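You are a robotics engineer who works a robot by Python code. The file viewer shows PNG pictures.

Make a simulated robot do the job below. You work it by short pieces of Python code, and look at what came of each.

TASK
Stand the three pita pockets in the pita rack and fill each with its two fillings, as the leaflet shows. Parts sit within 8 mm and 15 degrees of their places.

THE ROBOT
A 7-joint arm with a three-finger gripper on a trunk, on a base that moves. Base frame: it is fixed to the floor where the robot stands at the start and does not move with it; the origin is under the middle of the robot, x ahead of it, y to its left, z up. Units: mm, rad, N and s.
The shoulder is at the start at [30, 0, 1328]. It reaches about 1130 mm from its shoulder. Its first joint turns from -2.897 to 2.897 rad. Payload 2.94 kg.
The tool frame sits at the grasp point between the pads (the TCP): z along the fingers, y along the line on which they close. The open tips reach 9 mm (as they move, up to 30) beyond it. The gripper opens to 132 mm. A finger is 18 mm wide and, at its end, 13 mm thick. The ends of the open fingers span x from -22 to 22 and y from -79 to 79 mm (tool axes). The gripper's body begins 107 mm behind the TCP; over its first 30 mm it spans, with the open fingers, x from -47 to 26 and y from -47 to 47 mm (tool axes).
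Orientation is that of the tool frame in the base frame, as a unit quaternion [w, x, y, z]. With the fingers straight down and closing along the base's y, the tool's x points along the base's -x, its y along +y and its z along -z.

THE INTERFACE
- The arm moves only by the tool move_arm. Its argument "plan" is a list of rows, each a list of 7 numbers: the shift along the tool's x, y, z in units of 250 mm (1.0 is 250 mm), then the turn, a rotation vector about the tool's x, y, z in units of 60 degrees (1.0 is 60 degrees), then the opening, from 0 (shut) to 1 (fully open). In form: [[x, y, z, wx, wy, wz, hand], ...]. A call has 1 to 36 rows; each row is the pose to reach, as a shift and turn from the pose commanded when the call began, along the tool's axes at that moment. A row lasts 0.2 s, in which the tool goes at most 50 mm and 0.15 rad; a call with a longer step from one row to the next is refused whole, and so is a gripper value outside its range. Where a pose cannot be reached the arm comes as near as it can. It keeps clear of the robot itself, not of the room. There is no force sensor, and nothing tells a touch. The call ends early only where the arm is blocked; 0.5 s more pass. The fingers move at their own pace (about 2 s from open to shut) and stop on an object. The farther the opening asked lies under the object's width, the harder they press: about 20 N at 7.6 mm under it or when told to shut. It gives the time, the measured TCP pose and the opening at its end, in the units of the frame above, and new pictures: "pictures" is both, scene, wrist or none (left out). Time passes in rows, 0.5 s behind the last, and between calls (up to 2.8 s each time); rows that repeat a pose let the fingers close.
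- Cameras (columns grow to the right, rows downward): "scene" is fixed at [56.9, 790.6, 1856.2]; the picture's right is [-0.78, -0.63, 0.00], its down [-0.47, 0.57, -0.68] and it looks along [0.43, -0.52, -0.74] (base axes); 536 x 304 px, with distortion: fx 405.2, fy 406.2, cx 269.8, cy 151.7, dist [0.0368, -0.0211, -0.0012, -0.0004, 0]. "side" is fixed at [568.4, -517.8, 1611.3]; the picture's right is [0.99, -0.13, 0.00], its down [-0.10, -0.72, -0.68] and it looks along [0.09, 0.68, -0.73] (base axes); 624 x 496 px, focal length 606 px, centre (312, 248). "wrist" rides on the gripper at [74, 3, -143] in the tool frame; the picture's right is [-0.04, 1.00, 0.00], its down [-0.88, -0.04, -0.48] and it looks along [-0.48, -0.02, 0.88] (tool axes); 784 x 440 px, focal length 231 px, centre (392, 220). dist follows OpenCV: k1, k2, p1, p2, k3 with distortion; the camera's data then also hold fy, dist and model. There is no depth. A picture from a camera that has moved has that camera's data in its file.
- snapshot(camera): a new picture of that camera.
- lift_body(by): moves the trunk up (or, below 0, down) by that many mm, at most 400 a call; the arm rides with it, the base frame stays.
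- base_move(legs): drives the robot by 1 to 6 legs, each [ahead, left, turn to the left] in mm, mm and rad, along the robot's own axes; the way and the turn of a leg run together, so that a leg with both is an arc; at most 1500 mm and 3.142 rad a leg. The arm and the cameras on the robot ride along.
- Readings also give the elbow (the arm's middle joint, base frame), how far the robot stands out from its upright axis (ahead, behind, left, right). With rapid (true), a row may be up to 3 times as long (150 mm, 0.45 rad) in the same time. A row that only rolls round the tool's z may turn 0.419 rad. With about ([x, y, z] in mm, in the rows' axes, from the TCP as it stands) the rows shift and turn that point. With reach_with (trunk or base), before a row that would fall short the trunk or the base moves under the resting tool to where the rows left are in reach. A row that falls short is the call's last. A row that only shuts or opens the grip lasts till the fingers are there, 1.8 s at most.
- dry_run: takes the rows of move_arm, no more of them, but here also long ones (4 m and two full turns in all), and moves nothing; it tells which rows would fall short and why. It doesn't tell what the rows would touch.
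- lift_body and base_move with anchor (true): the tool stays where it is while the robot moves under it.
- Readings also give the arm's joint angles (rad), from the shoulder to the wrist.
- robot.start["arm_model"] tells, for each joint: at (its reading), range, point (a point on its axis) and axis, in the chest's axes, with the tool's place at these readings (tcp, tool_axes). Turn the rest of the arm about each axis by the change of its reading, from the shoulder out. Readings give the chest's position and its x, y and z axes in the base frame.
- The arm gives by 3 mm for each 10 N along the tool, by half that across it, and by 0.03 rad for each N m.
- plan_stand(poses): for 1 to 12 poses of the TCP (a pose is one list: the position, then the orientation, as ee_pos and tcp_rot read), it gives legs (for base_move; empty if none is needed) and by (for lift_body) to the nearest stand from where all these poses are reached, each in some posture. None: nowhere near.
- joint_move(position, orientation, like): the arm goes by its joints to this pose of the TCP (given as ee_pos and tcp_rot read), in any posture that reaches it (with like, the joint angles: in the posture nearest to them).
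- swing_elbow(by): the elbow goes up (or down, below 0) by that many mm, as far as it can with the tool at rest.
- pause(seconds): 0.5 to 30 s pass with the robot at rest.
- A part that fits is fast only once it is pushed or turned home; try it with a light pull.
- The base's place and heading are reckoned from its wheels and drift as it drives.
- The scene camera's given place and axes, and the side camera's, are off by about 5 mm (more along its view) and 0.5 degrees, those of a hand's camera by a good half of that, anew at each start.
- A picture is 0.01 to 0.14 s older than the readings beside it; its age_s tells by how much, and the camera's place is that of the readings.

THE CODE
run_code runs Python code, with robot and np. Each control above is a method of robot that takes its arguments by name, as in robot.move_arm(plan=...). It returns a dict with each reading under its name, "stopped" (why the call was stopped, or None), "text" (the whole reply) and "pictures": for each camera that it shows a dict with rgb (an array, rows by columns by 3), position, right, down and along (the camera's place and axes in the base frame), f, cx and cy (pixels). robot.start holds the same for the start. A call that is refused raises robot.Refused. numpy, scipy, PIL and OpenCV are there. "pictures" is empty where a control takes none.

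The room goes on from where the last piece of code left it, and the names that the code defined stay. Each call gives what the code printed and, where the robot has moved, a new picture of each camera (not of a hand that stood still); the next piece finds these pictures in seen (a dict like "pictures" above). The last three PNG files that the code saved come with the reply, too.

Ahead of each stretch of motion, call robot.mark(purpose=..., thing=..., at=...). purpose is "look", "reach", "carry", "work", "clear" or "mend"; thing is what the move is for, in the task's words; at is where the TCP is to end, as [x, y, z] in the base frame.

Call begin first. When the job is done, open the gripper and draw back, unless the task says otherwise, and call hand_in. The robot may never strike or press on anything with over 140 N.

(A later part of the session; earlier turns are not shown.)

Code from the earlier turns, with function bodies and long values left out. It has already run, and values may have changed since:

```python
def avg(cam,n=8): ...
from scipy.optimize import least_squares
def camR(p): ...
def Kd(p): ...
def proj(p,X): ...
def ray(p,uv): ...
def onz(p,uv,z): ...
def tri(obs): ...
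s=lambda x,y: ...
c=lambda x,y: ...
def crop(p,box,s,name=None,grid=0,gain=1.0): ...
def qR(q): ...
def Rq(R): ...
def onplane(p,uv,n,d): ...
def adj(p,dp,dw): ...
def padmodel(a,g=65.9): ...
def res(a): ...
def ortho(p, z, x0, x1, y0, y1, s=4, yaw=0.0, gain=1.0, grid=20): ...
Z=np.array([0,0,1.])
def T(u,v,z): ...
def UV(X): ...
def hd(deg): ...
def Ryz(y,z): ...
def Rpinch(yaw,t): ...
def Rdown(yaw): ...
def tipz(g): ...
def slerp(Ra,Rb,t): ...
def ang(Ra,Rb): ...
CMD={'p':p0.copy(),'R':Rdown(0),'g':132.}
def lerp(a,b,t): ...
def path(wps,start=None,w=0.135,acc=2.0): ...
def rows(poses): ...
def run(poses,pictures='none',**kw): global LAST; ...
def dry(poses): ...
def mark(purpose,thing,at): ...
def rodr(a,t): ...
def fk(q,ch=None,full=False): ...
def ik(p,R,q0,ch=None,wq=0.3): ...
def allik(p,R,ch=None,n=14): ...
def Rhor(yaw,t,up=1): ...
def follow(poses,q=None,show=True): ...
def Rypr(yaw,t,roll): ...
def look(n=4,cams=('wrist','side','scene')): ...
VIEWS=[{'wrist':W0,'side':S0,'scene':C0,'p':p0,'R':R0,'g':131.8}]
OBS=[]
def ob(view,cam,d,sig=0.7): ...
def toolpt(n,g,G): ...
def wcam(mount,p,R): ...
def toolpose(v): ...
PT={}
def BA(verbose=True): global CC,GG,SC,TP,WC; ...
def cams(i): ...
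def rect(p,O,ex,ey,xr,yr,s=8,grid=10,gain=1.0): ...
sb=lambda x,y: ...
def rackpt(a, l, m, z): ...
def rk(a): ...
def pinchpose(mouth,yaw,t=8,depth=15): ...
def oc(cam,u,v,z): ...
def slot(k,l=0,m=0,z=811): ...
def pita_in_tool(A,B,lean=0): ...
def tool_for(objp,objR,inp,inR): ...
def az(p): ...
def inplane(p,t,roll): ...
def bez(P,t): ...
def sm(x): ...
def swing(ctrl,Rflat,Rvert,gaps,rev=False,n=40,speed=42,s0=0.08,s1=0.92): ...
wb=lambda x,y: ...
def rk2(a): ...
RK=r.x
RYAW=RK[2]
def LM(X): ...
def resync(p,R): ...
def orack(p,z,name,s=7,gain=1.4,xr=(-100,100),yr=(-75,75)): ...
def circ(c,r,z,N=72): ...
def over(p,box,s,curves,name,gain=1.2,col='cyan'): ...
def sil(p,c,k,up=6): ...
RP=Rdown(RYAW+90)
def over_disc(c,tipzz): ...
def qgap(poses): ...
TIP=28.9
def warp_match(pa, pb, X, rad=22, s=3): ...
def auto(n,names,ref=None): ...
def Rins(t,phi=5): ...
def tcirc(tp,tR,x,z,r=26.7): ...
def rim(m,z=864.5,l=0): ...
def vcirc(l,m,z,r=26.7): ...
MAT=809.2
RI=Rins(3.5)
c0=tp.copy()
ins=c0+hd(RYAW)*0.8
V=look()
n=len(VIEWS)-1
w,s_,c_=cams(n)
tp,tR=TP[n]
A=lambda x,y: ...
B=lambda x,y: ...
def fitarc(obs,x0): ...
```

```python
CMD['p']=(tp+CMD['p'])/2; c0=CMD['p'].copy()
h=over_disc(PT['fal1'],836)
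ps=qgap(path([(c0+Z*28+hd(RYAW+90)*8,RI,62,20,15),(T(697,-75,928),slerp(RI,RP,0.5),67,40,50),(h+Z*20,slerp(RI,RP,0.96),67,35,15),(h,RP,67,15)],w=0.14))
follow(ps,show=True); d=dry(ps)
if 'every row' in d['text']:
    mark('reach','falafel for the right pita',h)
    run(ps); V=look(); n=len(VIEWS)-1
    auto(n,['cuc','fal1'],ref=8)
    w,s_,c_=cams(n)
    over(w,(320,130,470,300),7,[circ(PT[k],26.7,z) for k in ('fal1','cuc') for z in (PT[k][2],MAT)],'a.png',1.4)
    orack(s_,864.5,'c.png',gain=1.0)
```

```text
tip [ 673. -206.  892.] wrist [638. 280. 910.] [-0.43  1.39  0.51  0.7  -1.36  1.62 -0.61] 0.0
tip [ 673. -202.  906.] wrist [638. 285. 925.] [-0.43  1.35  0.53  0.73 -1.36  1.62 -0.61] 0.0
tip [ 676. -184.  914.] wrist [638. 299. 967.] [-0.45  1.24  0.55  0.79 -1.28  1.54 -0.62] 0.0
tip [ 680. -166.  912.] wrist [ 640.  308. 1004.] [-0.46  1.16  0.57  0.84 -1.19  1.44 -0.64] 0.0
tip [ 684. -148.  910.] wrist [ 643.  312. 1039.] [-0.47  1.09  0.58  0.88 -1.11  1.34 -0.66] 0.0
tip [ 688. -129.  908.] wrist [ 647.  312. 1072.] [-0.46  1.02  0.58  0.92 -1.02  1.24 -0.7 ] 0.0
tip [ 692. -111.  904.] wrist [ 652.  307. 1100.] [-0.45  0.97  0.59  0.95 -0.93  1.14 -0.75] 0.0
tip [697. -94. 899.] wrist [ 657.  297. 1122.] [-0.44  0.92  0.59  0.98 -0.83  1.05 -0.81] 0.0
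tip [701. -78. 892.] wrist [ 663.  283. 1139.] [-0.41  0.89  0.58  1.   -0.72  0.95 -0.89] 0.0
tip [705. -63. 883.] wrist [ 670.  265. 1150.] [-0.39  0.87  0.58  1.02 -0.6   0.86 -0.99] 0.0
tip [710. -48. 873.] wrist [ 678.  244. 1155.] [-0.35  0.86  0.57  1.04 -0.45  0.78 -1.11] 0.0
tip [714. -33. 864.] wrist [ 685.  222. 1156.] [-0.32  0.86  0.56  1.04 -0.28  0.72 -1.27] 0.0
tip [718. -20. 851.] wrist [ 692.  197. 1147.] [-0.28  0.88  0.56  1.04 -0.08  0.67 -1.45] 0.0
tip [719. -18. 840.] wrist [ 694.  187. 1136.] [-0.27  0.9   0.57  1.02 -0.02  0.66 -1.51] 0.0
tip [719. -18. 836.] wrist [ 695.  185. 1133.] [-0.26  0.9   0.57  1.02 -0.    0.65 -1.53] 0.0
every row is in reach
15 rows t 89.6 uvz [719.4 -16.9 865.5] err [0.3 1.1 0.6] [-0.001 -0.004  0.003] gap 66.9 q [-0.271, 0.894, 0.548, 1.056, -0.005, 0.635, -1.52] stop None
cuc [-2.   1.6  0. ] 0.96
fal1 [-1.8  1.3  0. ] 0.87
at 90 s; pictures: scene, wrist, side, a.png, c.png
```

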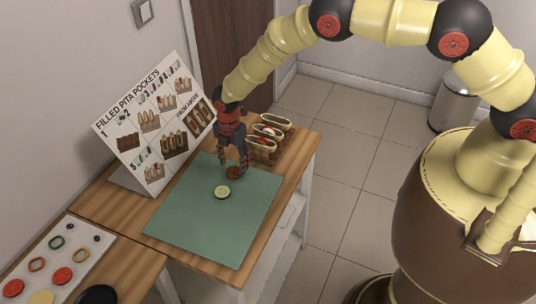

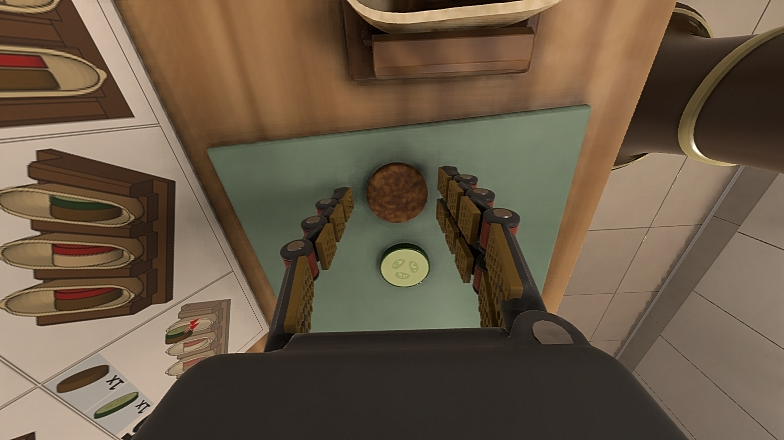

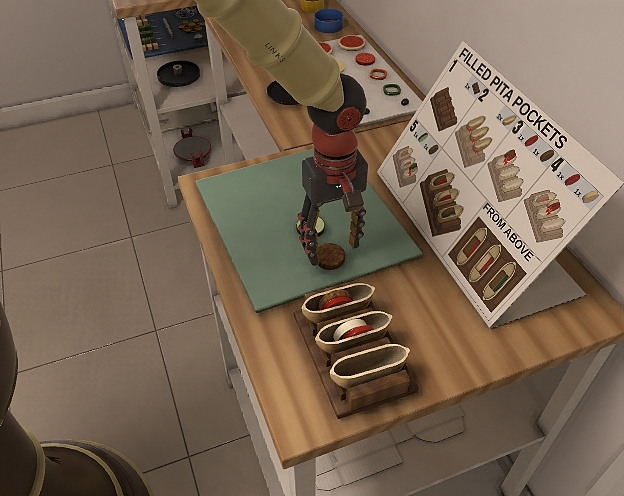

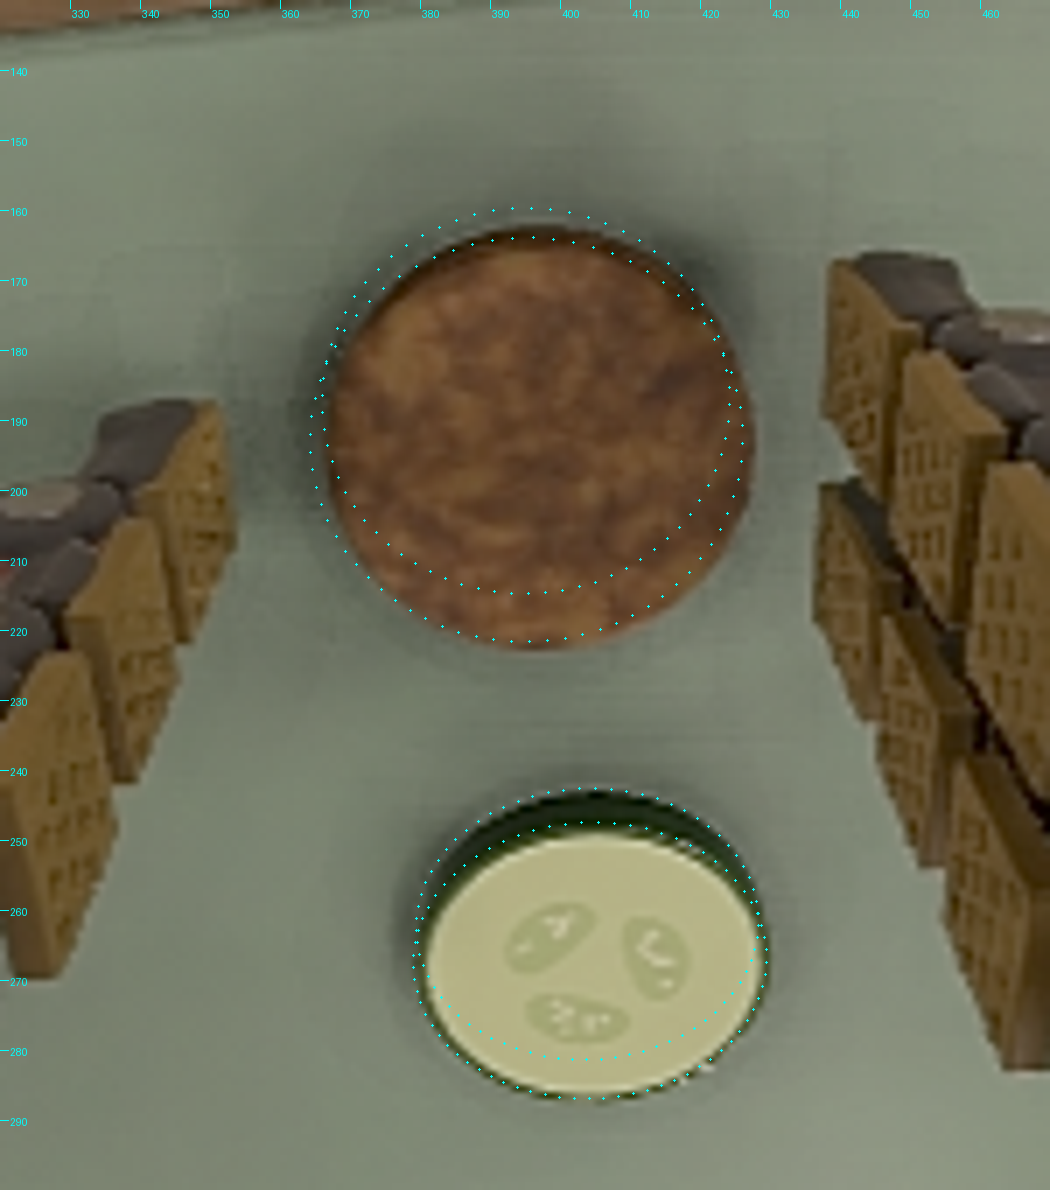

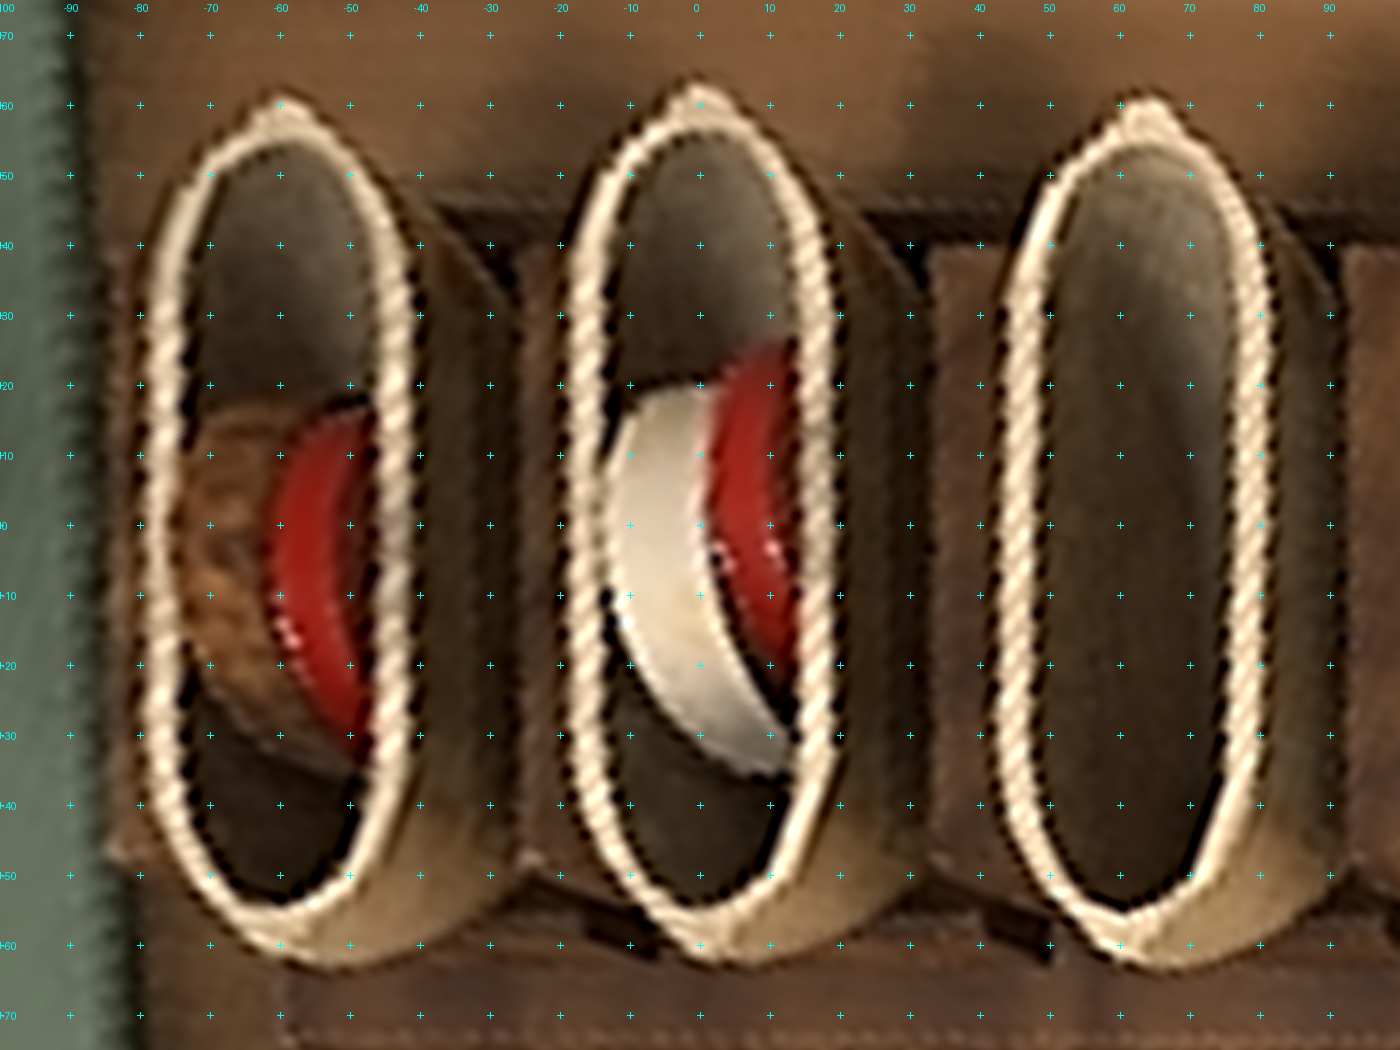

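```python
OBS[:]=[o for o in OBS if o[0]!=n]
tp,tR=toolpose(V)
F=onz(w,proj(w,PT['fal1'])[0]+[1.8,1.7],PT['fal1'][2]); Cc=onz(w,proj(w,PT['cuc'])[0]+[0.6,0.3],PT['cuc'][2])
print(UV(F),UV(Cc),tR.T@(F-tp),tp-CMD['p'])
CMD['p']=tp.copy()
gA=over_disc(F,MAT+3.3)
mark('reach','falafel for the right pita',gA)
r=run(path([(gA,RP,62,12)],start=(CMD['p'],RP,62))+[(gA,RP,56),(gA,RP,51),(gA,RP,46.5)])
GAP1=r['finger_gap']
d=Cc-F; d[2]=0; st=gA+d+Z*9
if 52<GAP1<55:
    mark('carry','falafel onto the cucumber slice',st)
    run(path([(gA+Z*22,RP,46.5,14,10),(gA+d+Z*22,RP,46.5,28,10),(st,RP,46.5,9)]))
V=look(); n=len(VIEWS)-1
tp,tR=toolpose(V); print(UV(tp),tp-CMD['p'],tR.T@(Cc-tp))
w,s_,c_=cams(n)
over(w,(330,140,460,270),8,[circ(Cc,26.7,z) for z in (MAT,817.8,831)],'a.png',1.5)
over(s_,(270,175,360,255),11,[],'b.png',1.4);
```

```text
[717.74994218 -10.14250838 823.10803455] [717.64746531  74.96674837 817.9756953 ] [-6.82546928  1.76225055 43.07170363] [-0.04783746  0.96867543  1.30410346]
8 rows t 92.6 uvz [717.  -18.6 841.4] err [ 0.3 -2.5  0. ] [-0.002 -0.003  0.003] gap 53.5 q [-0.271, 0.935, 0.552, 1.033, -0.005, 0.613, -1.52] stop None
8 rows t 94.4 uvz [720.   64.1 850.4] err [ 4.  -3.9  0. ] [-0.002 -0.003  0.003] gap 53.5 q [-0.393, 0.932, 0.539, 1.028, -0.005, 0.634, -1.396] stop None
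[719.63718856  65.40296397 850.83897854] [ 3.2794195  -2.76669911  0.43897854] [-9.54589571  2.59762977 32.82603466]
at 94 s; pictures: scene, wrist, side, a.png, b.png
```

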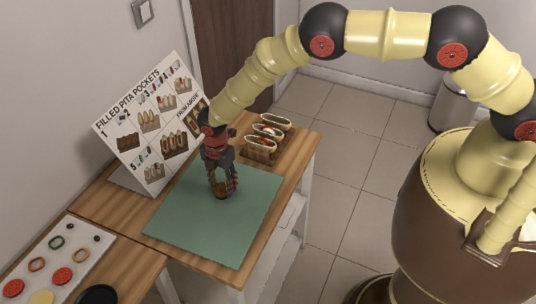

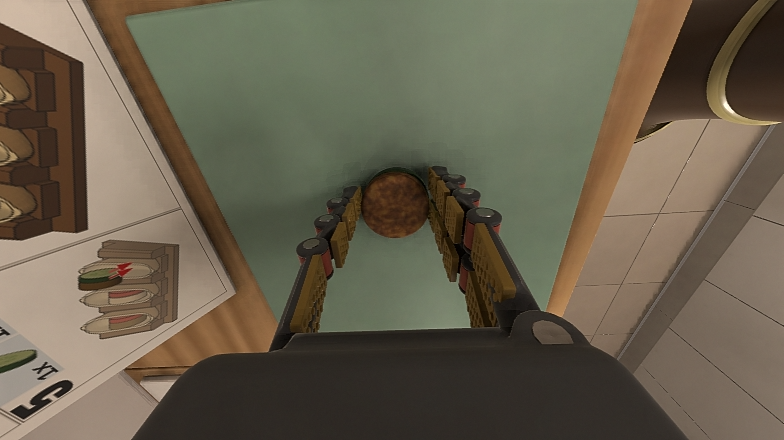

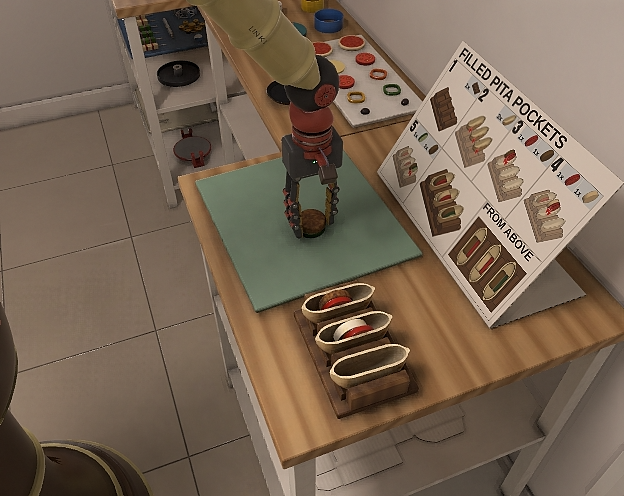

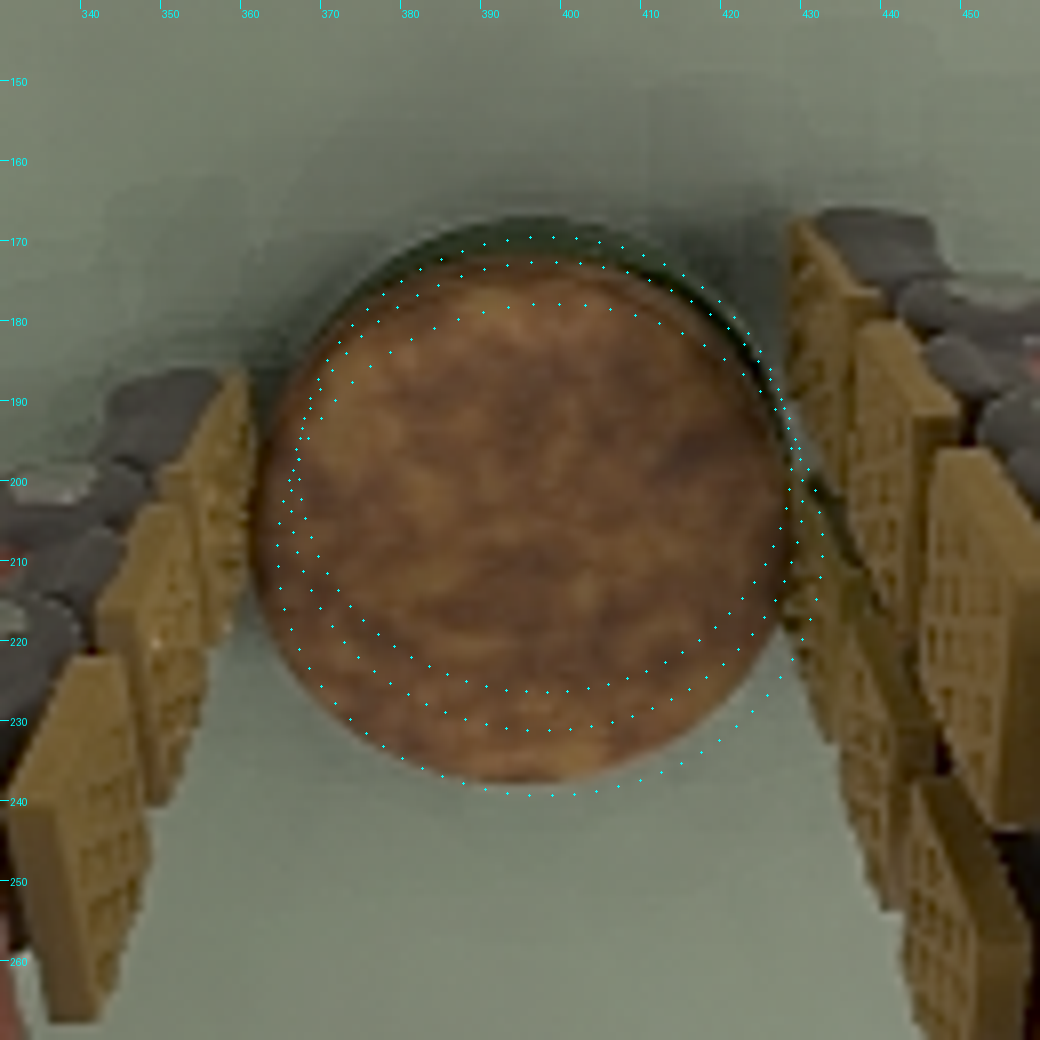

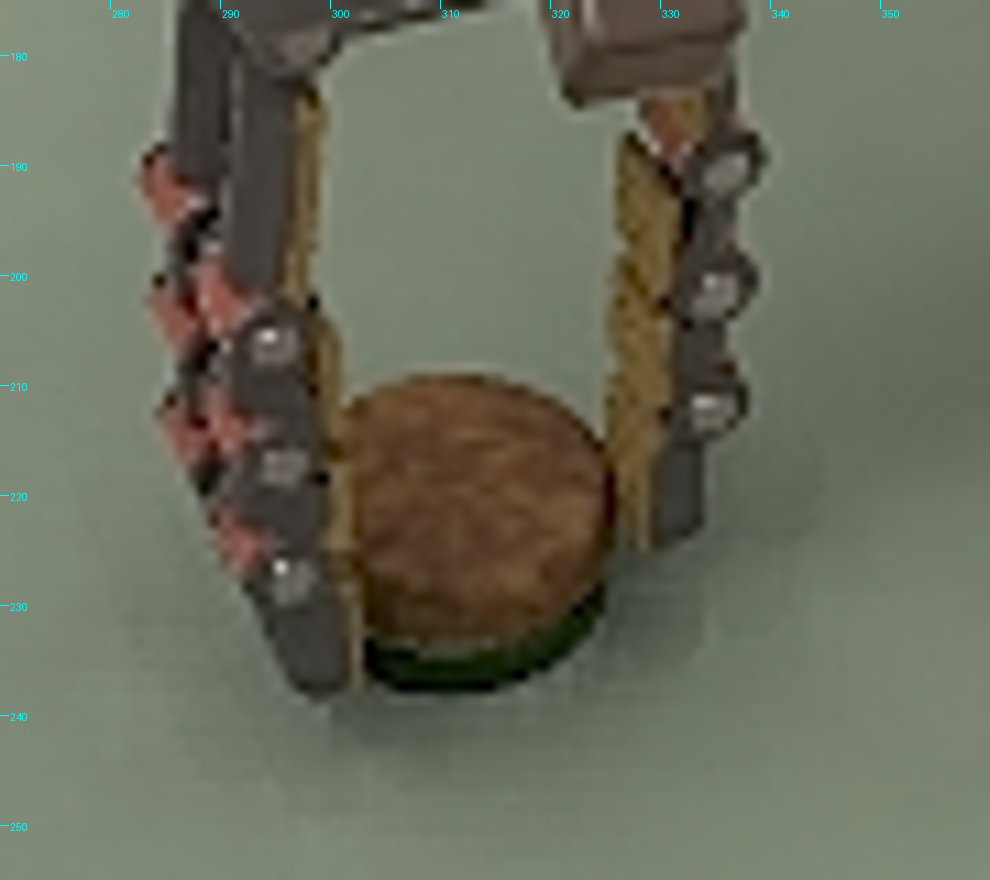

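```python
CMD['p']=tp.copy(); c0=tp.copy()
gB=c0-hd(RYAW)*0.9+hd(RYAW+90)*0.8; gB[2]=MAT+0.8+TIP
mark('reach','falafel and cucumber together',gB)
r=run([(c0,RP,61)]+path([(gB,RP,61,7)],start=(c0,RP,61))+[(gB,RP,55.5),(gB,RP,50.5),(gB,RP,45)])
lift=gB+Z*22
mark('carry','falafel and cucumber',lift)
run(path([(lift,RP,45,14)]))
V=look(); n=len(VIEWS)-1
w,s_,c_=cams(n); tp,tR=toolpose(V); print(tp-CMD['p'])
over(w,(330,140,460,270),8,[tcirc(tp,tR,-6.5,z) for z in (6.5,20.6,29.6)],'a.png',1.5)
over(s_,(270,170,360,250),11,[tcirc(tp,tR,-6.5,z) for z in (6.5,20.6,29.6)],'b.png',1.4);
```

```text
8 rows t 98.1 uvz [717.5  67.  839.7] err [-1.4  0.4  0.8] [-0.002 -0.003  0.003] gap 53.3 q [-0.394, 0.951, 0.543, 1.018, -0.005, 0.621, -1.395] stop None
4 rows t 99.2 uvz [718.   68.1 861.7] err [-1.3  1.6  0.8] [-0.003 -0.     0.002] gap 53.3 q [-0.396, 0.908, 0.541, 1.044, -0.005, 0.641, -1.395] stop None
[-2.0295234   1.89461325  1.12630292]
at 99 s; pictures: scene, wrist, side, a.png, b.png
```

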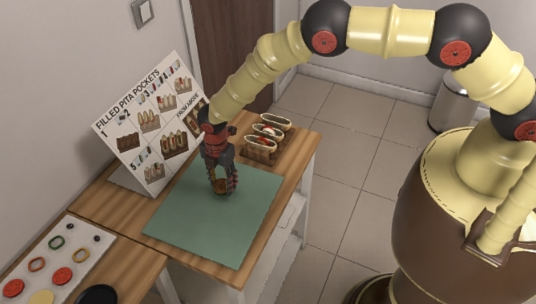

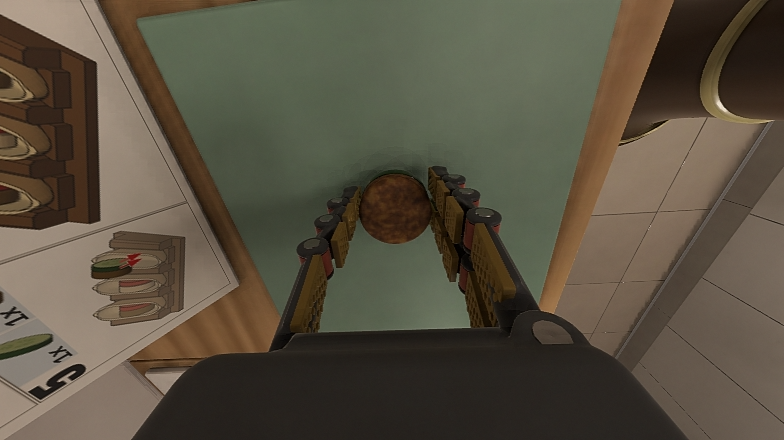

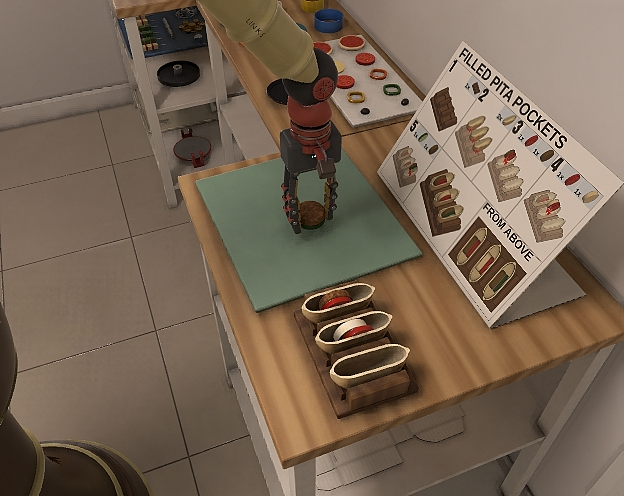

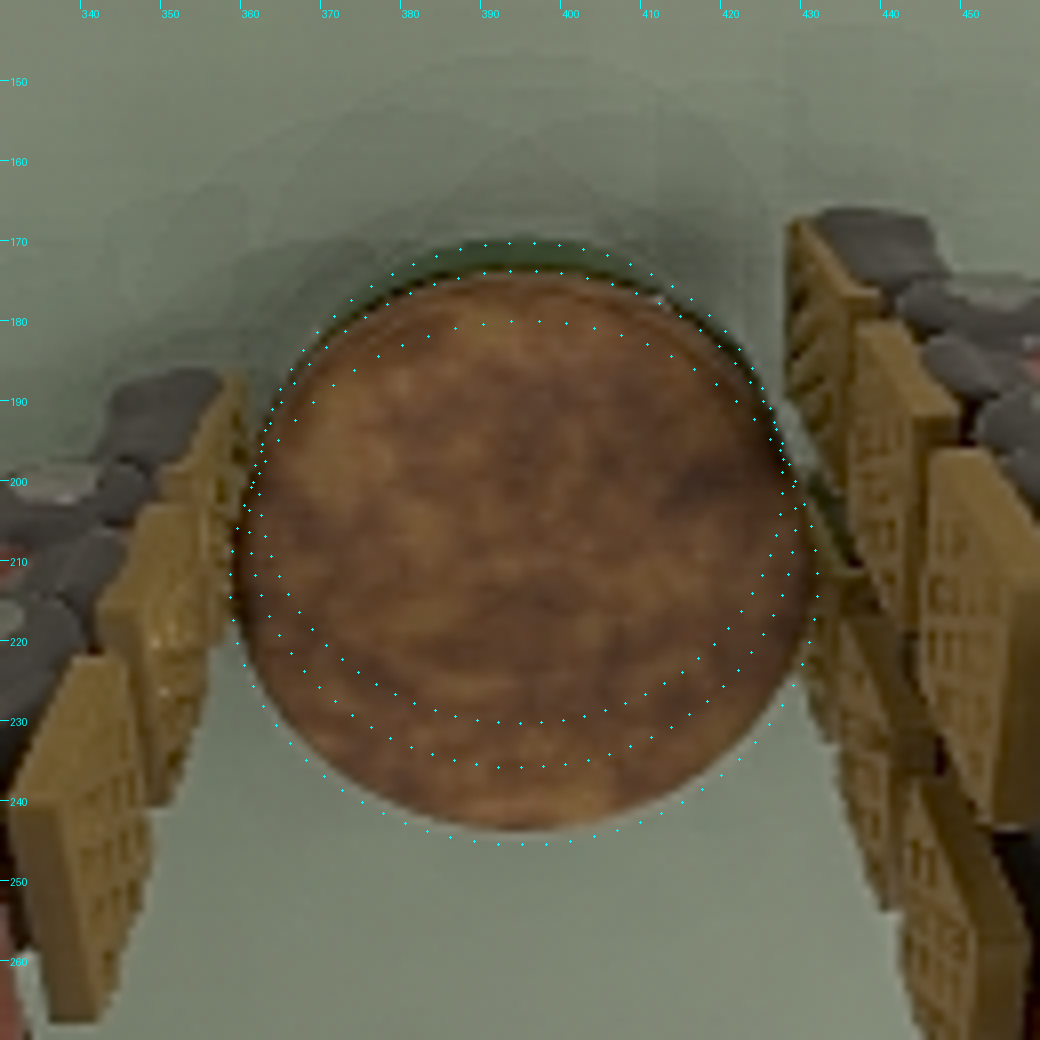

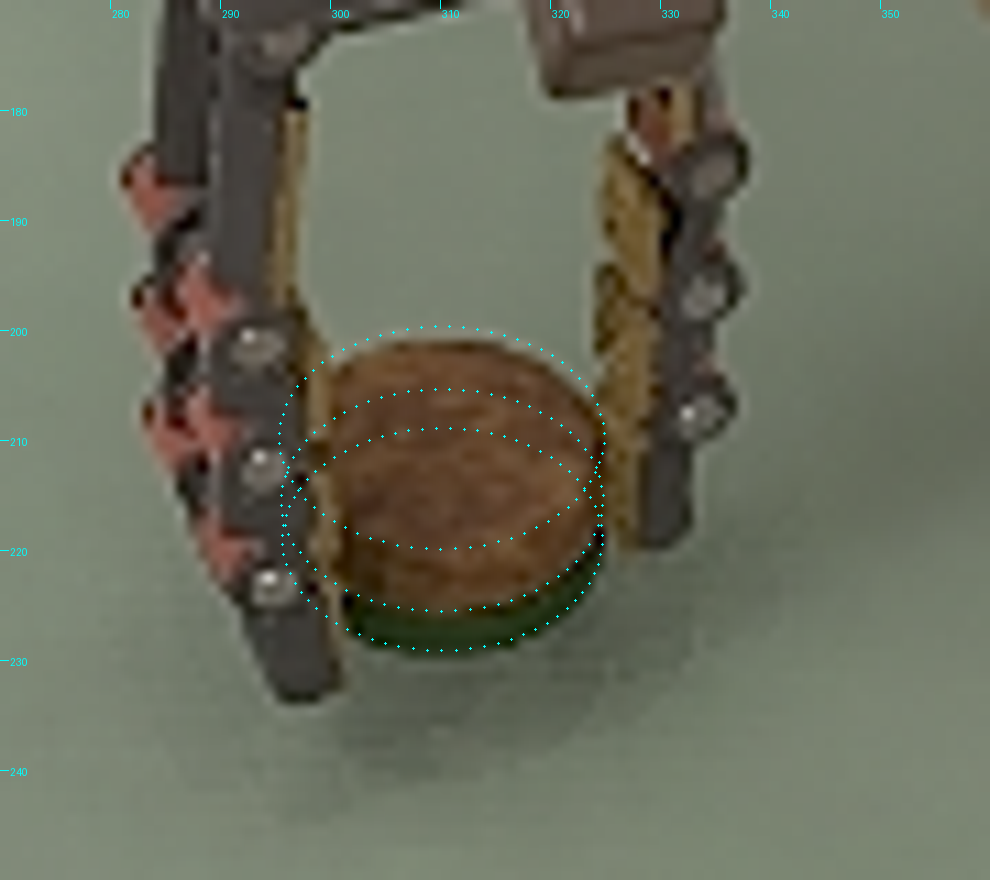

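```python
def tool_hit(i,cam,uv,x):
    tp_,tR_=TP[i]; p=cams(i)[cam]; X=onplane(p,np.array(uv),tR_[:,0],tR_[:,0]@tp_+x); return (tR_.T@(X-tp_)).round(1)
for uv in [(93.1,204.6),(114.8,204.4),(93.8,218.4),(115,217.5)]: print('box',tool_hit(1,1,uv,-47))
for uv in [(92.8,197.3),(113.5,197)]: print('boxroot',tool_hit(1,1,uv,-26))
for uv in [(118.8,195),(118.8,212),(116,221),(85,221.5)]: print('body',tool_hit(1,1,uv,-26))
for uv in [(120+135/8+0.3,140+ 545/8),(120+298/8,140+540/8),(120+135/8,140+648/8),(120+298/8,140+635/8)]: print('box v2',tool_hit(2,1,uv,-47))
crop(VIEWS[1]['side'],(60,150,160,235),12,'a.png',10,1.6)
crop(VIEWS[3]['scene'],(255,55,320,125),14,'b.png',10,1.5)
SP=np.array([-6,0,18.6])
for t in (8,10,12):
    R=Rins(t); p=slot(2,l=0,m=-2.3,z=0)-R@SP; p[2]=889.5
    print(t,[LM(p+R@np.array(x)).round(1).tolist() for x in ([-26,0,-107],[-47,-17,-119],[-47,17,-119],[-24,33,-1],[-22,27,29],[-32.7,0,7],[-32.7,0,30])])
```

```text
box [ -47.    15.4 -152.4]
box [ -47.    13.6 -117.1]
box [ -47.   -16.  -152.6]
box [ -47.   -16.5 -117.4]
boxroot [ -26.    14.2 -151.6]
boxroot [ -26.    12.9 -117.5]
body [ -26.    16.9 -108.5]
body [ -26.   -22.4 -109.2]
body [ -26.   -43.7 -114.4]
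body [ -26.   -40.7 -167.1]
box v2 [ -47.    14.  -150.5]
box v2 [ -47.     9.6 -116.3]
box v2 [ -47.   -15.7 -153.3]
box v2 [ -47.   -18.2 -117.9]
8 [[-1.7, 64.9, 878.7], [13.4, 79.9, 858.2], [-20.5, 79.4, 861.2], [-34.4, -40.8, 868.8], [-28.3, -70.7, 866.1], [-2.3, -47.1, 856.3], [-2.3, -69.9, 853.1]]
10 [[-1.7, 64.9, 882.6], [13.4, 80.6, 862.6], [-20.5, 80.0, 865.5], [-34.4, -40.4, 869.0], [-28.3, -70.2, 865.2], [-2.3, -46.3, 856.2], [-2.3, -68.9, 852.2]]
12 [[-1.7, 64.7, 886.4], [13.4, 81.1, 867.0], [-20.5, 80.5, 869.9], [-34.4, -40.0, 869.1], [-28.3, -69.6, 864.3], [-2.3, -45.4, 856.2], [-2.3, -67.9, 851.4]]
at 99 s; pictures: a.png, b.png
```

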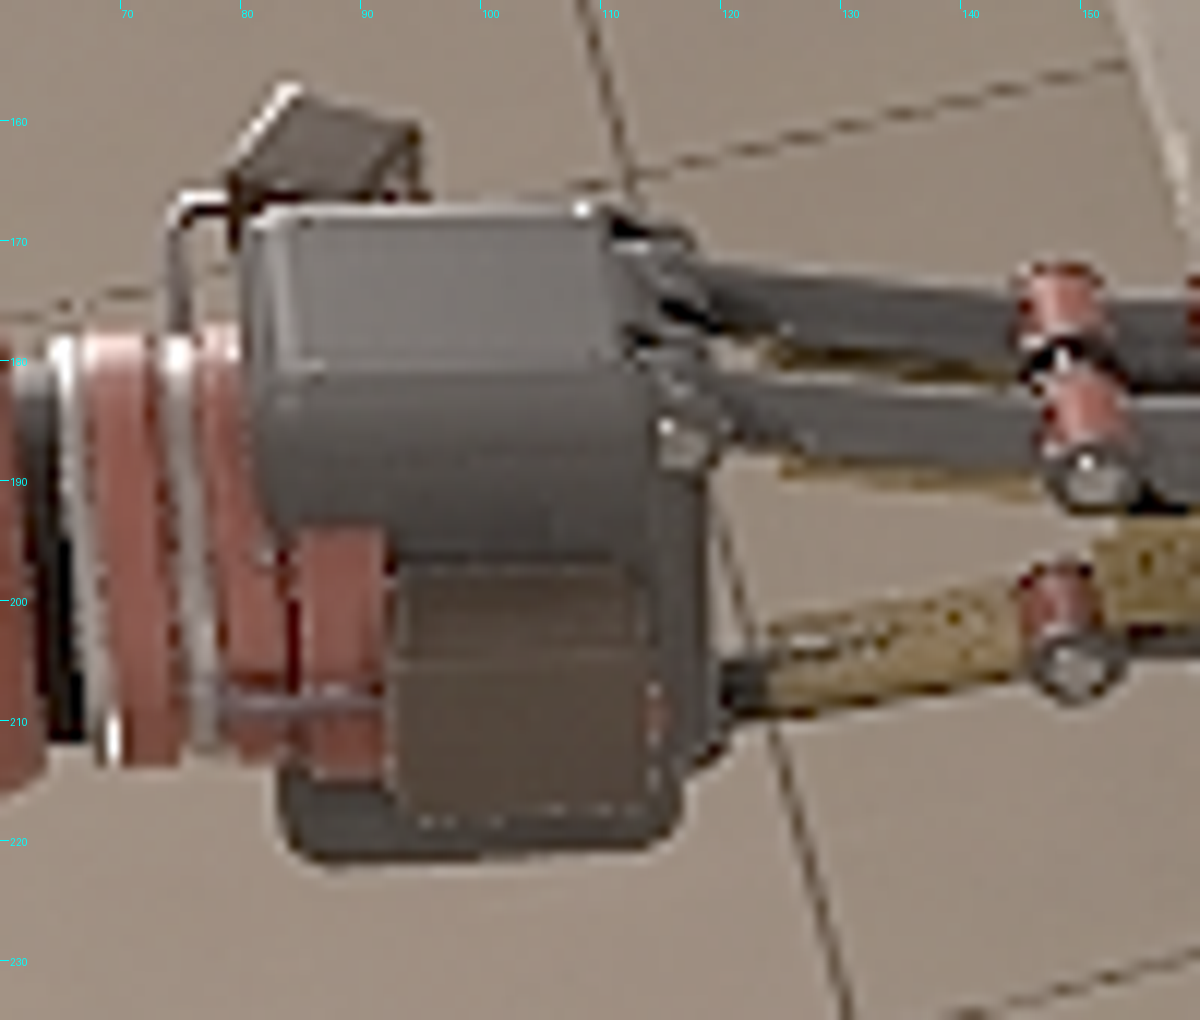

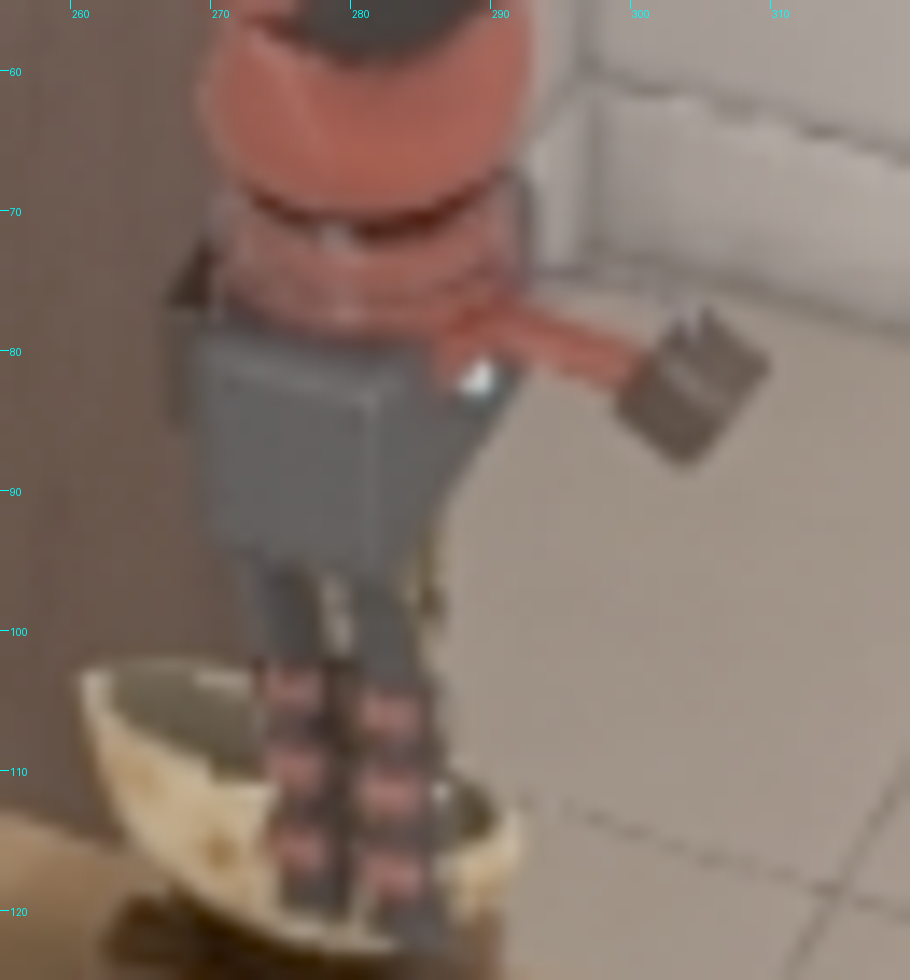

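```python
CMD['p']=CMD['p']+np.array([-1.2,1.0,0.3]); c0=CMD['p'].copy()
RI=Rins(11.5,3); hv=slot(2,l=-0.3,m=-5.3,z=0)-RI@SP; hv[2]=914
mid=T(700,-50,930)
ps=path([(c0+Z*24+(mid-c0)*0.1,slerp(RP,RI,0.1),45,25,25),(mid,slerp(RP,RI,0.78),45,38,60),(hv+Z*12,RI,45,36,14),(hv,RI,45,12)],w=0.135)
follow(ps); d=dry(ps)
if 'every row' in d['text']:
    mark('carry','falafel and cucumber into the right pita',hv)
    run(ps); V=look(); n=len(VIEWS)-1
    w,s_,c_=cams(n); tp,tR=toolpose(V); print(LM(tp))
    cv=[tcirc(tp,tR,-6,z) for z in (7,21.2,30.2)]
    over(w,(320,150,470,330),8,cv+[rim(-62.3,864.8),rim(-0.3,864.5)],'a.png',1.3)
    over(s_,(315,285,420,385),12,cv+[rim(-62.3,864.8)],'b.png',1.3)
```

```text
tip [718.  65. 837.] wrist [ 669.  271. 1135.] [-0.4   0.92  0.53  1.03 -0.04  0.66 -1.36] 0.0
tip [716.  55. 854.] wrist [ 666.  285. 1150.] [-0.42  0.9   0.53  1.04 -0.17  0.7  -1.25] 0.0
tip [714.  37. 867.] wrist [ 661.  305. 1156.] [-0.45  0.9   0.53  1.03 -0.34  0.78 -1.1 ] 0.0
tip [711.  18. 874.] wrist [ 656.  324. 1151.] [-0.47  0.91  0.53  1.   -0.48  0.86 -0.98] 0.0
tip [709.  -1. 881.] wrist [ 651.  340. 1141.] [-0.5   0.94  0.53  0.98 -0.61  0.95 -0.89] 0.0
tip [706. -19. 888.] wrist [ 647.  354. 1128.] [-0.52  0.97  0.53  0.95 -0.72  1.05 -0.82] 0.0
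tip [703. -38. 896.] wrist [ 643.  364. 1110.] [-0.53  1.01  0.52  0.92 -0.81  1.14 -0.76] 0.0
tip [700. -60. 904.] wrist [ 640.  368. 1089.] [-0.54  1.06  0.52  0.9  -0.91  1.24 -0.71] 0.0
tip [696. -89. 912.] wrist [ 639.  360. 1063.] [-0.53  1.1   0.52  0.88 -1.    1.32 -0.68] 0.0
tip [ 690. -126.  916.] wrist [ 640.  338. 1040.] [-0.5   1.12  0.53  0.87 -1.1   1.38 -0.64] 0.0
tip [ 684. -161.  917.] wrist [ 642.  308. 1026.] [-0.46  1.13  0.55  0.88 -1.17  1.39 -0.62] 0.0
tip [ 679. -197.  918.] wrist [ 645.  278. 1011.] [-0.42  1.14  0.56  0.89 -1.24  1.4  -0.6 ] 0.0
tip [ 673. -232.  919.] wrist [648. 247. 997.] [-0.37  1.15  0.58  0.89 -1.31  1.42 -0.57] 0.0
tip [ 667. -266.  919.] wrist [651. 216. 982.] [-0.33  1.17  0.58  0.88 -1.38  1.44 -0.56] 0.0
tip [ 666. -273.  911.] wrist [652. 210. 970.] [-0.32  1.2   0.58  0.87 -1.39  1.44 -0.55] 0.0
tip [ 666. -273.  908.] wrist [652. 210. 967.] [-0.32  1.21  0.58  0.86 -1.39  1.44 -0.55] 0.0
every row is in reach
16 rows t 102.9 uvz [ 667.3 -242.6  912.9] err [-1.   0.6 -1.1] [-0.001  0.    -0.002] gap 53.3 q [-0.326, 1.161, 0.579, 0.916, -1.384, 1.442, -0.534] stop None
[ -1.74480822 -46.9170601  912.4115574 ]
at 103 s; pictures: scene, wrist, side, a.png, b.png
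```

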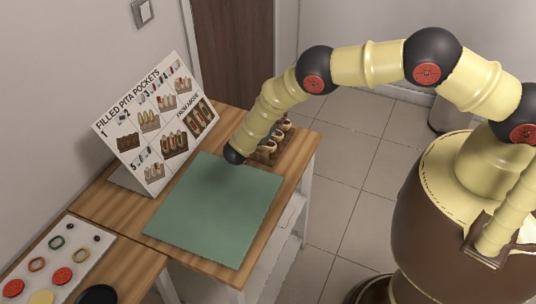

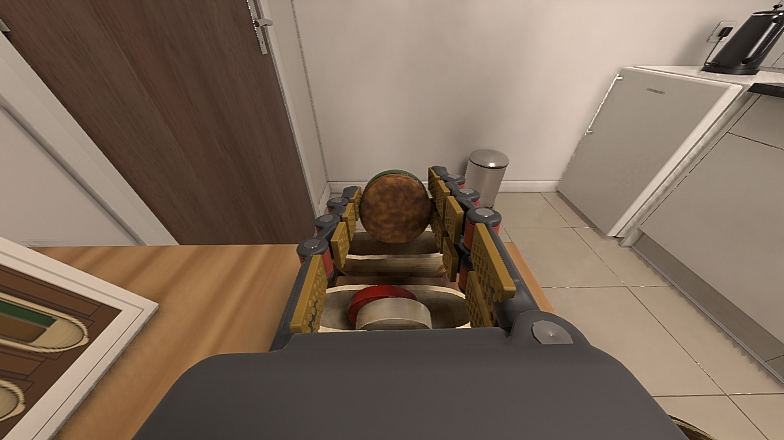

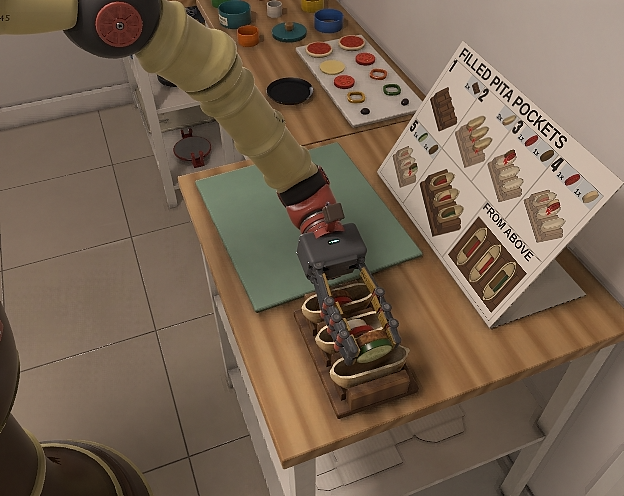

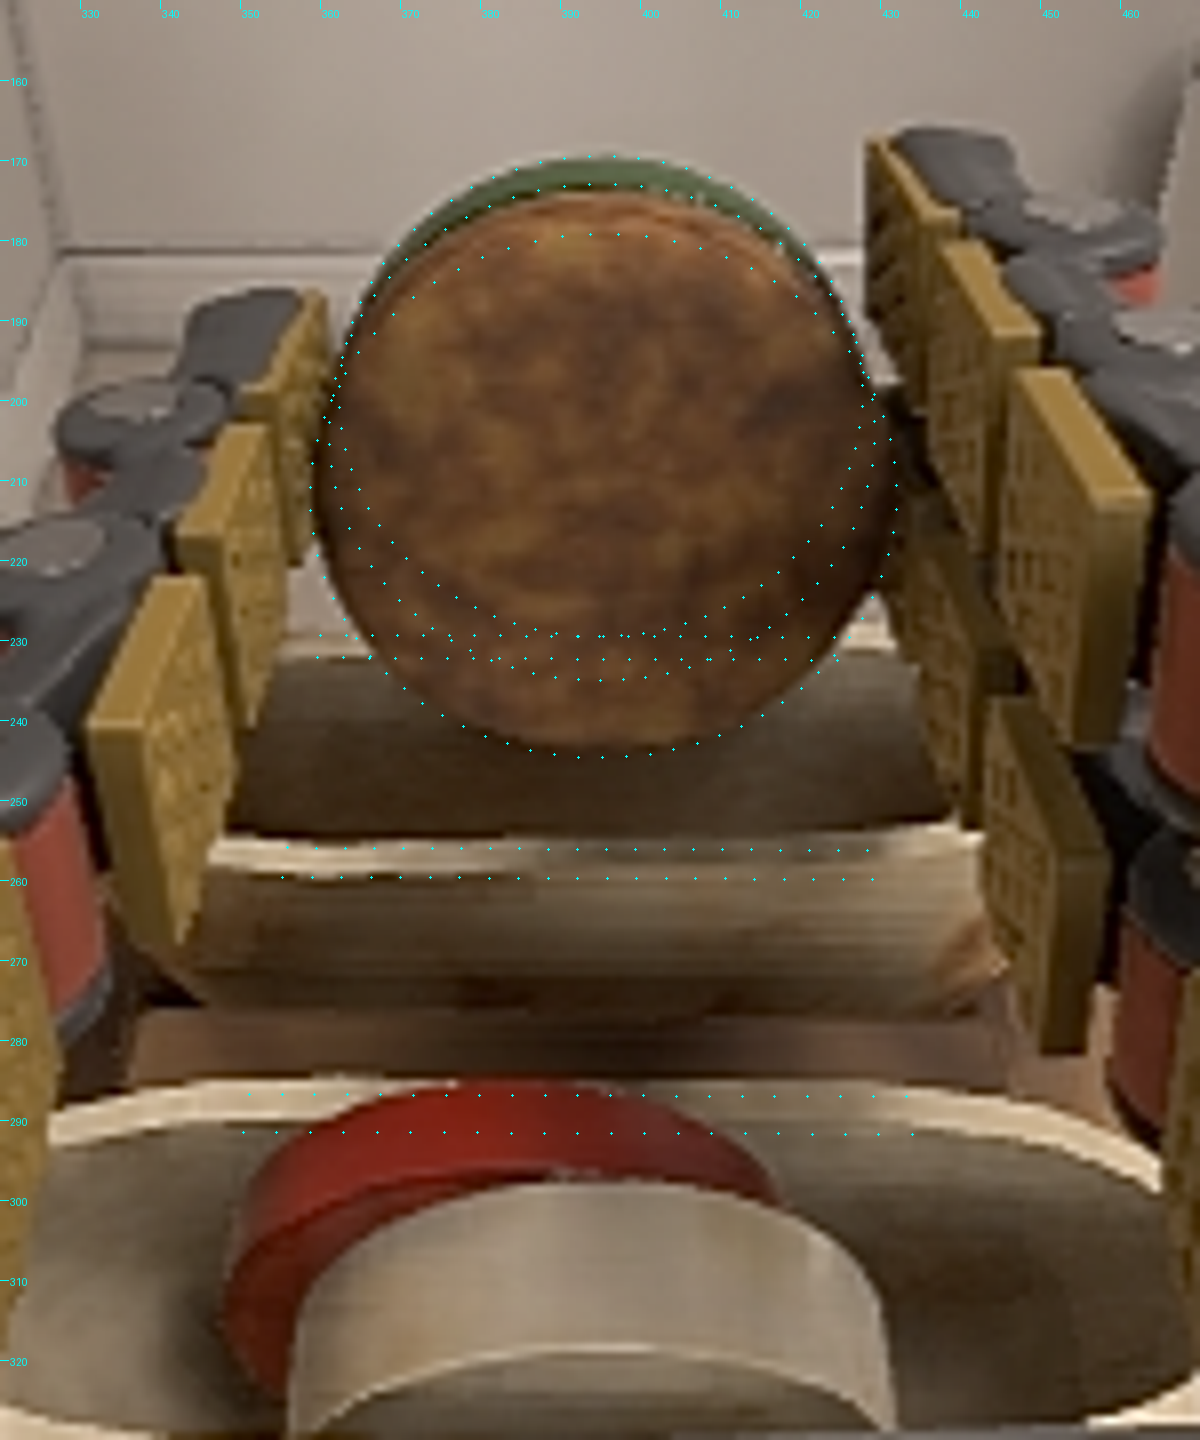

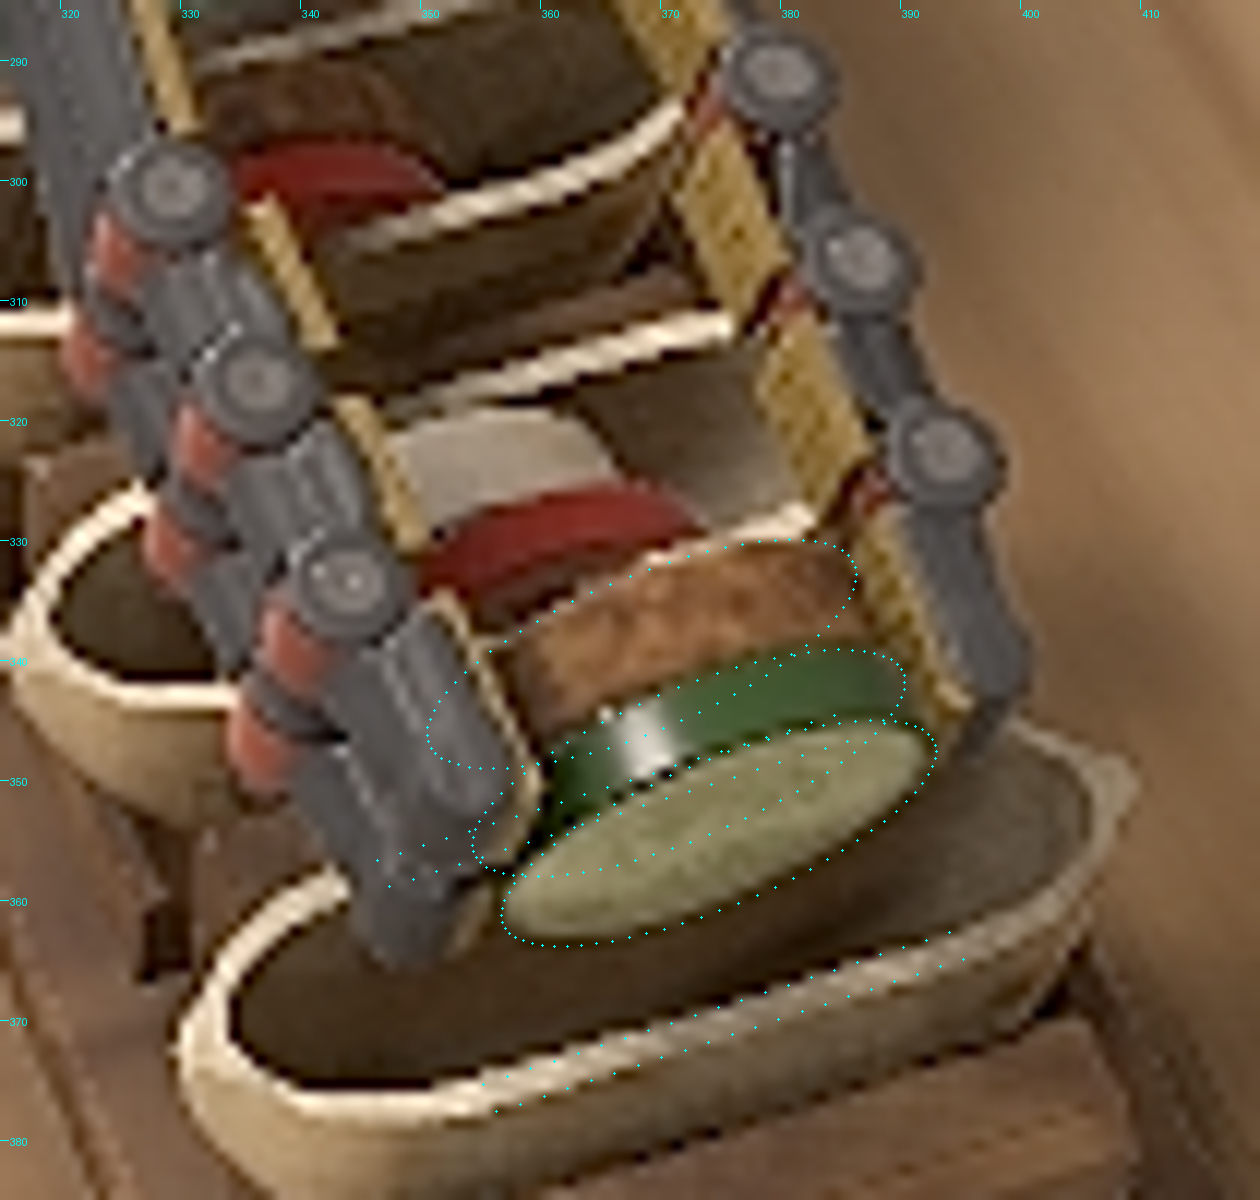

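```python
CMD['p']=tp.copy(); c0=tp.copy()
ins=c0+hd(RYAW)*1.3-hd(RYAW+90)*1.4; ins[2]=891.8
mark('carry','falafel and cucumber into the right pita',ins)
run(path([(ins+Z*13,RI,45,8,3),(ins,RI,45,7)]))
V=look(); n=len(VIEWS)-1
w,s_,c_=cams(n); tp,tR=toolpose(V); print(LM(tp),LM(tp+tR@SP))
over(w,(320,150,470,330),8,[rim(-62.3,864.8)],'a.png',1.3)
over(s_,(295,265,420,390),10,[],'b.png',1.3);
```

```text
5 rows t 104.1 uvz [ 667.3 -245.8  893.9] err [ 0.4 -2.3  2.1] [-0.    -0.001  0.   ] gap 53.3 q [-0.323, 1.211, 0.565, 0.88, -1.388, 1.438, -0.532] stop None
[ -1.33873032 -49.55084055 893.45483223] [ -1.65054201 -66.59232649 883.89185517]
at 104 s; pictures: scene, wrist, side, a.png, b.png
```

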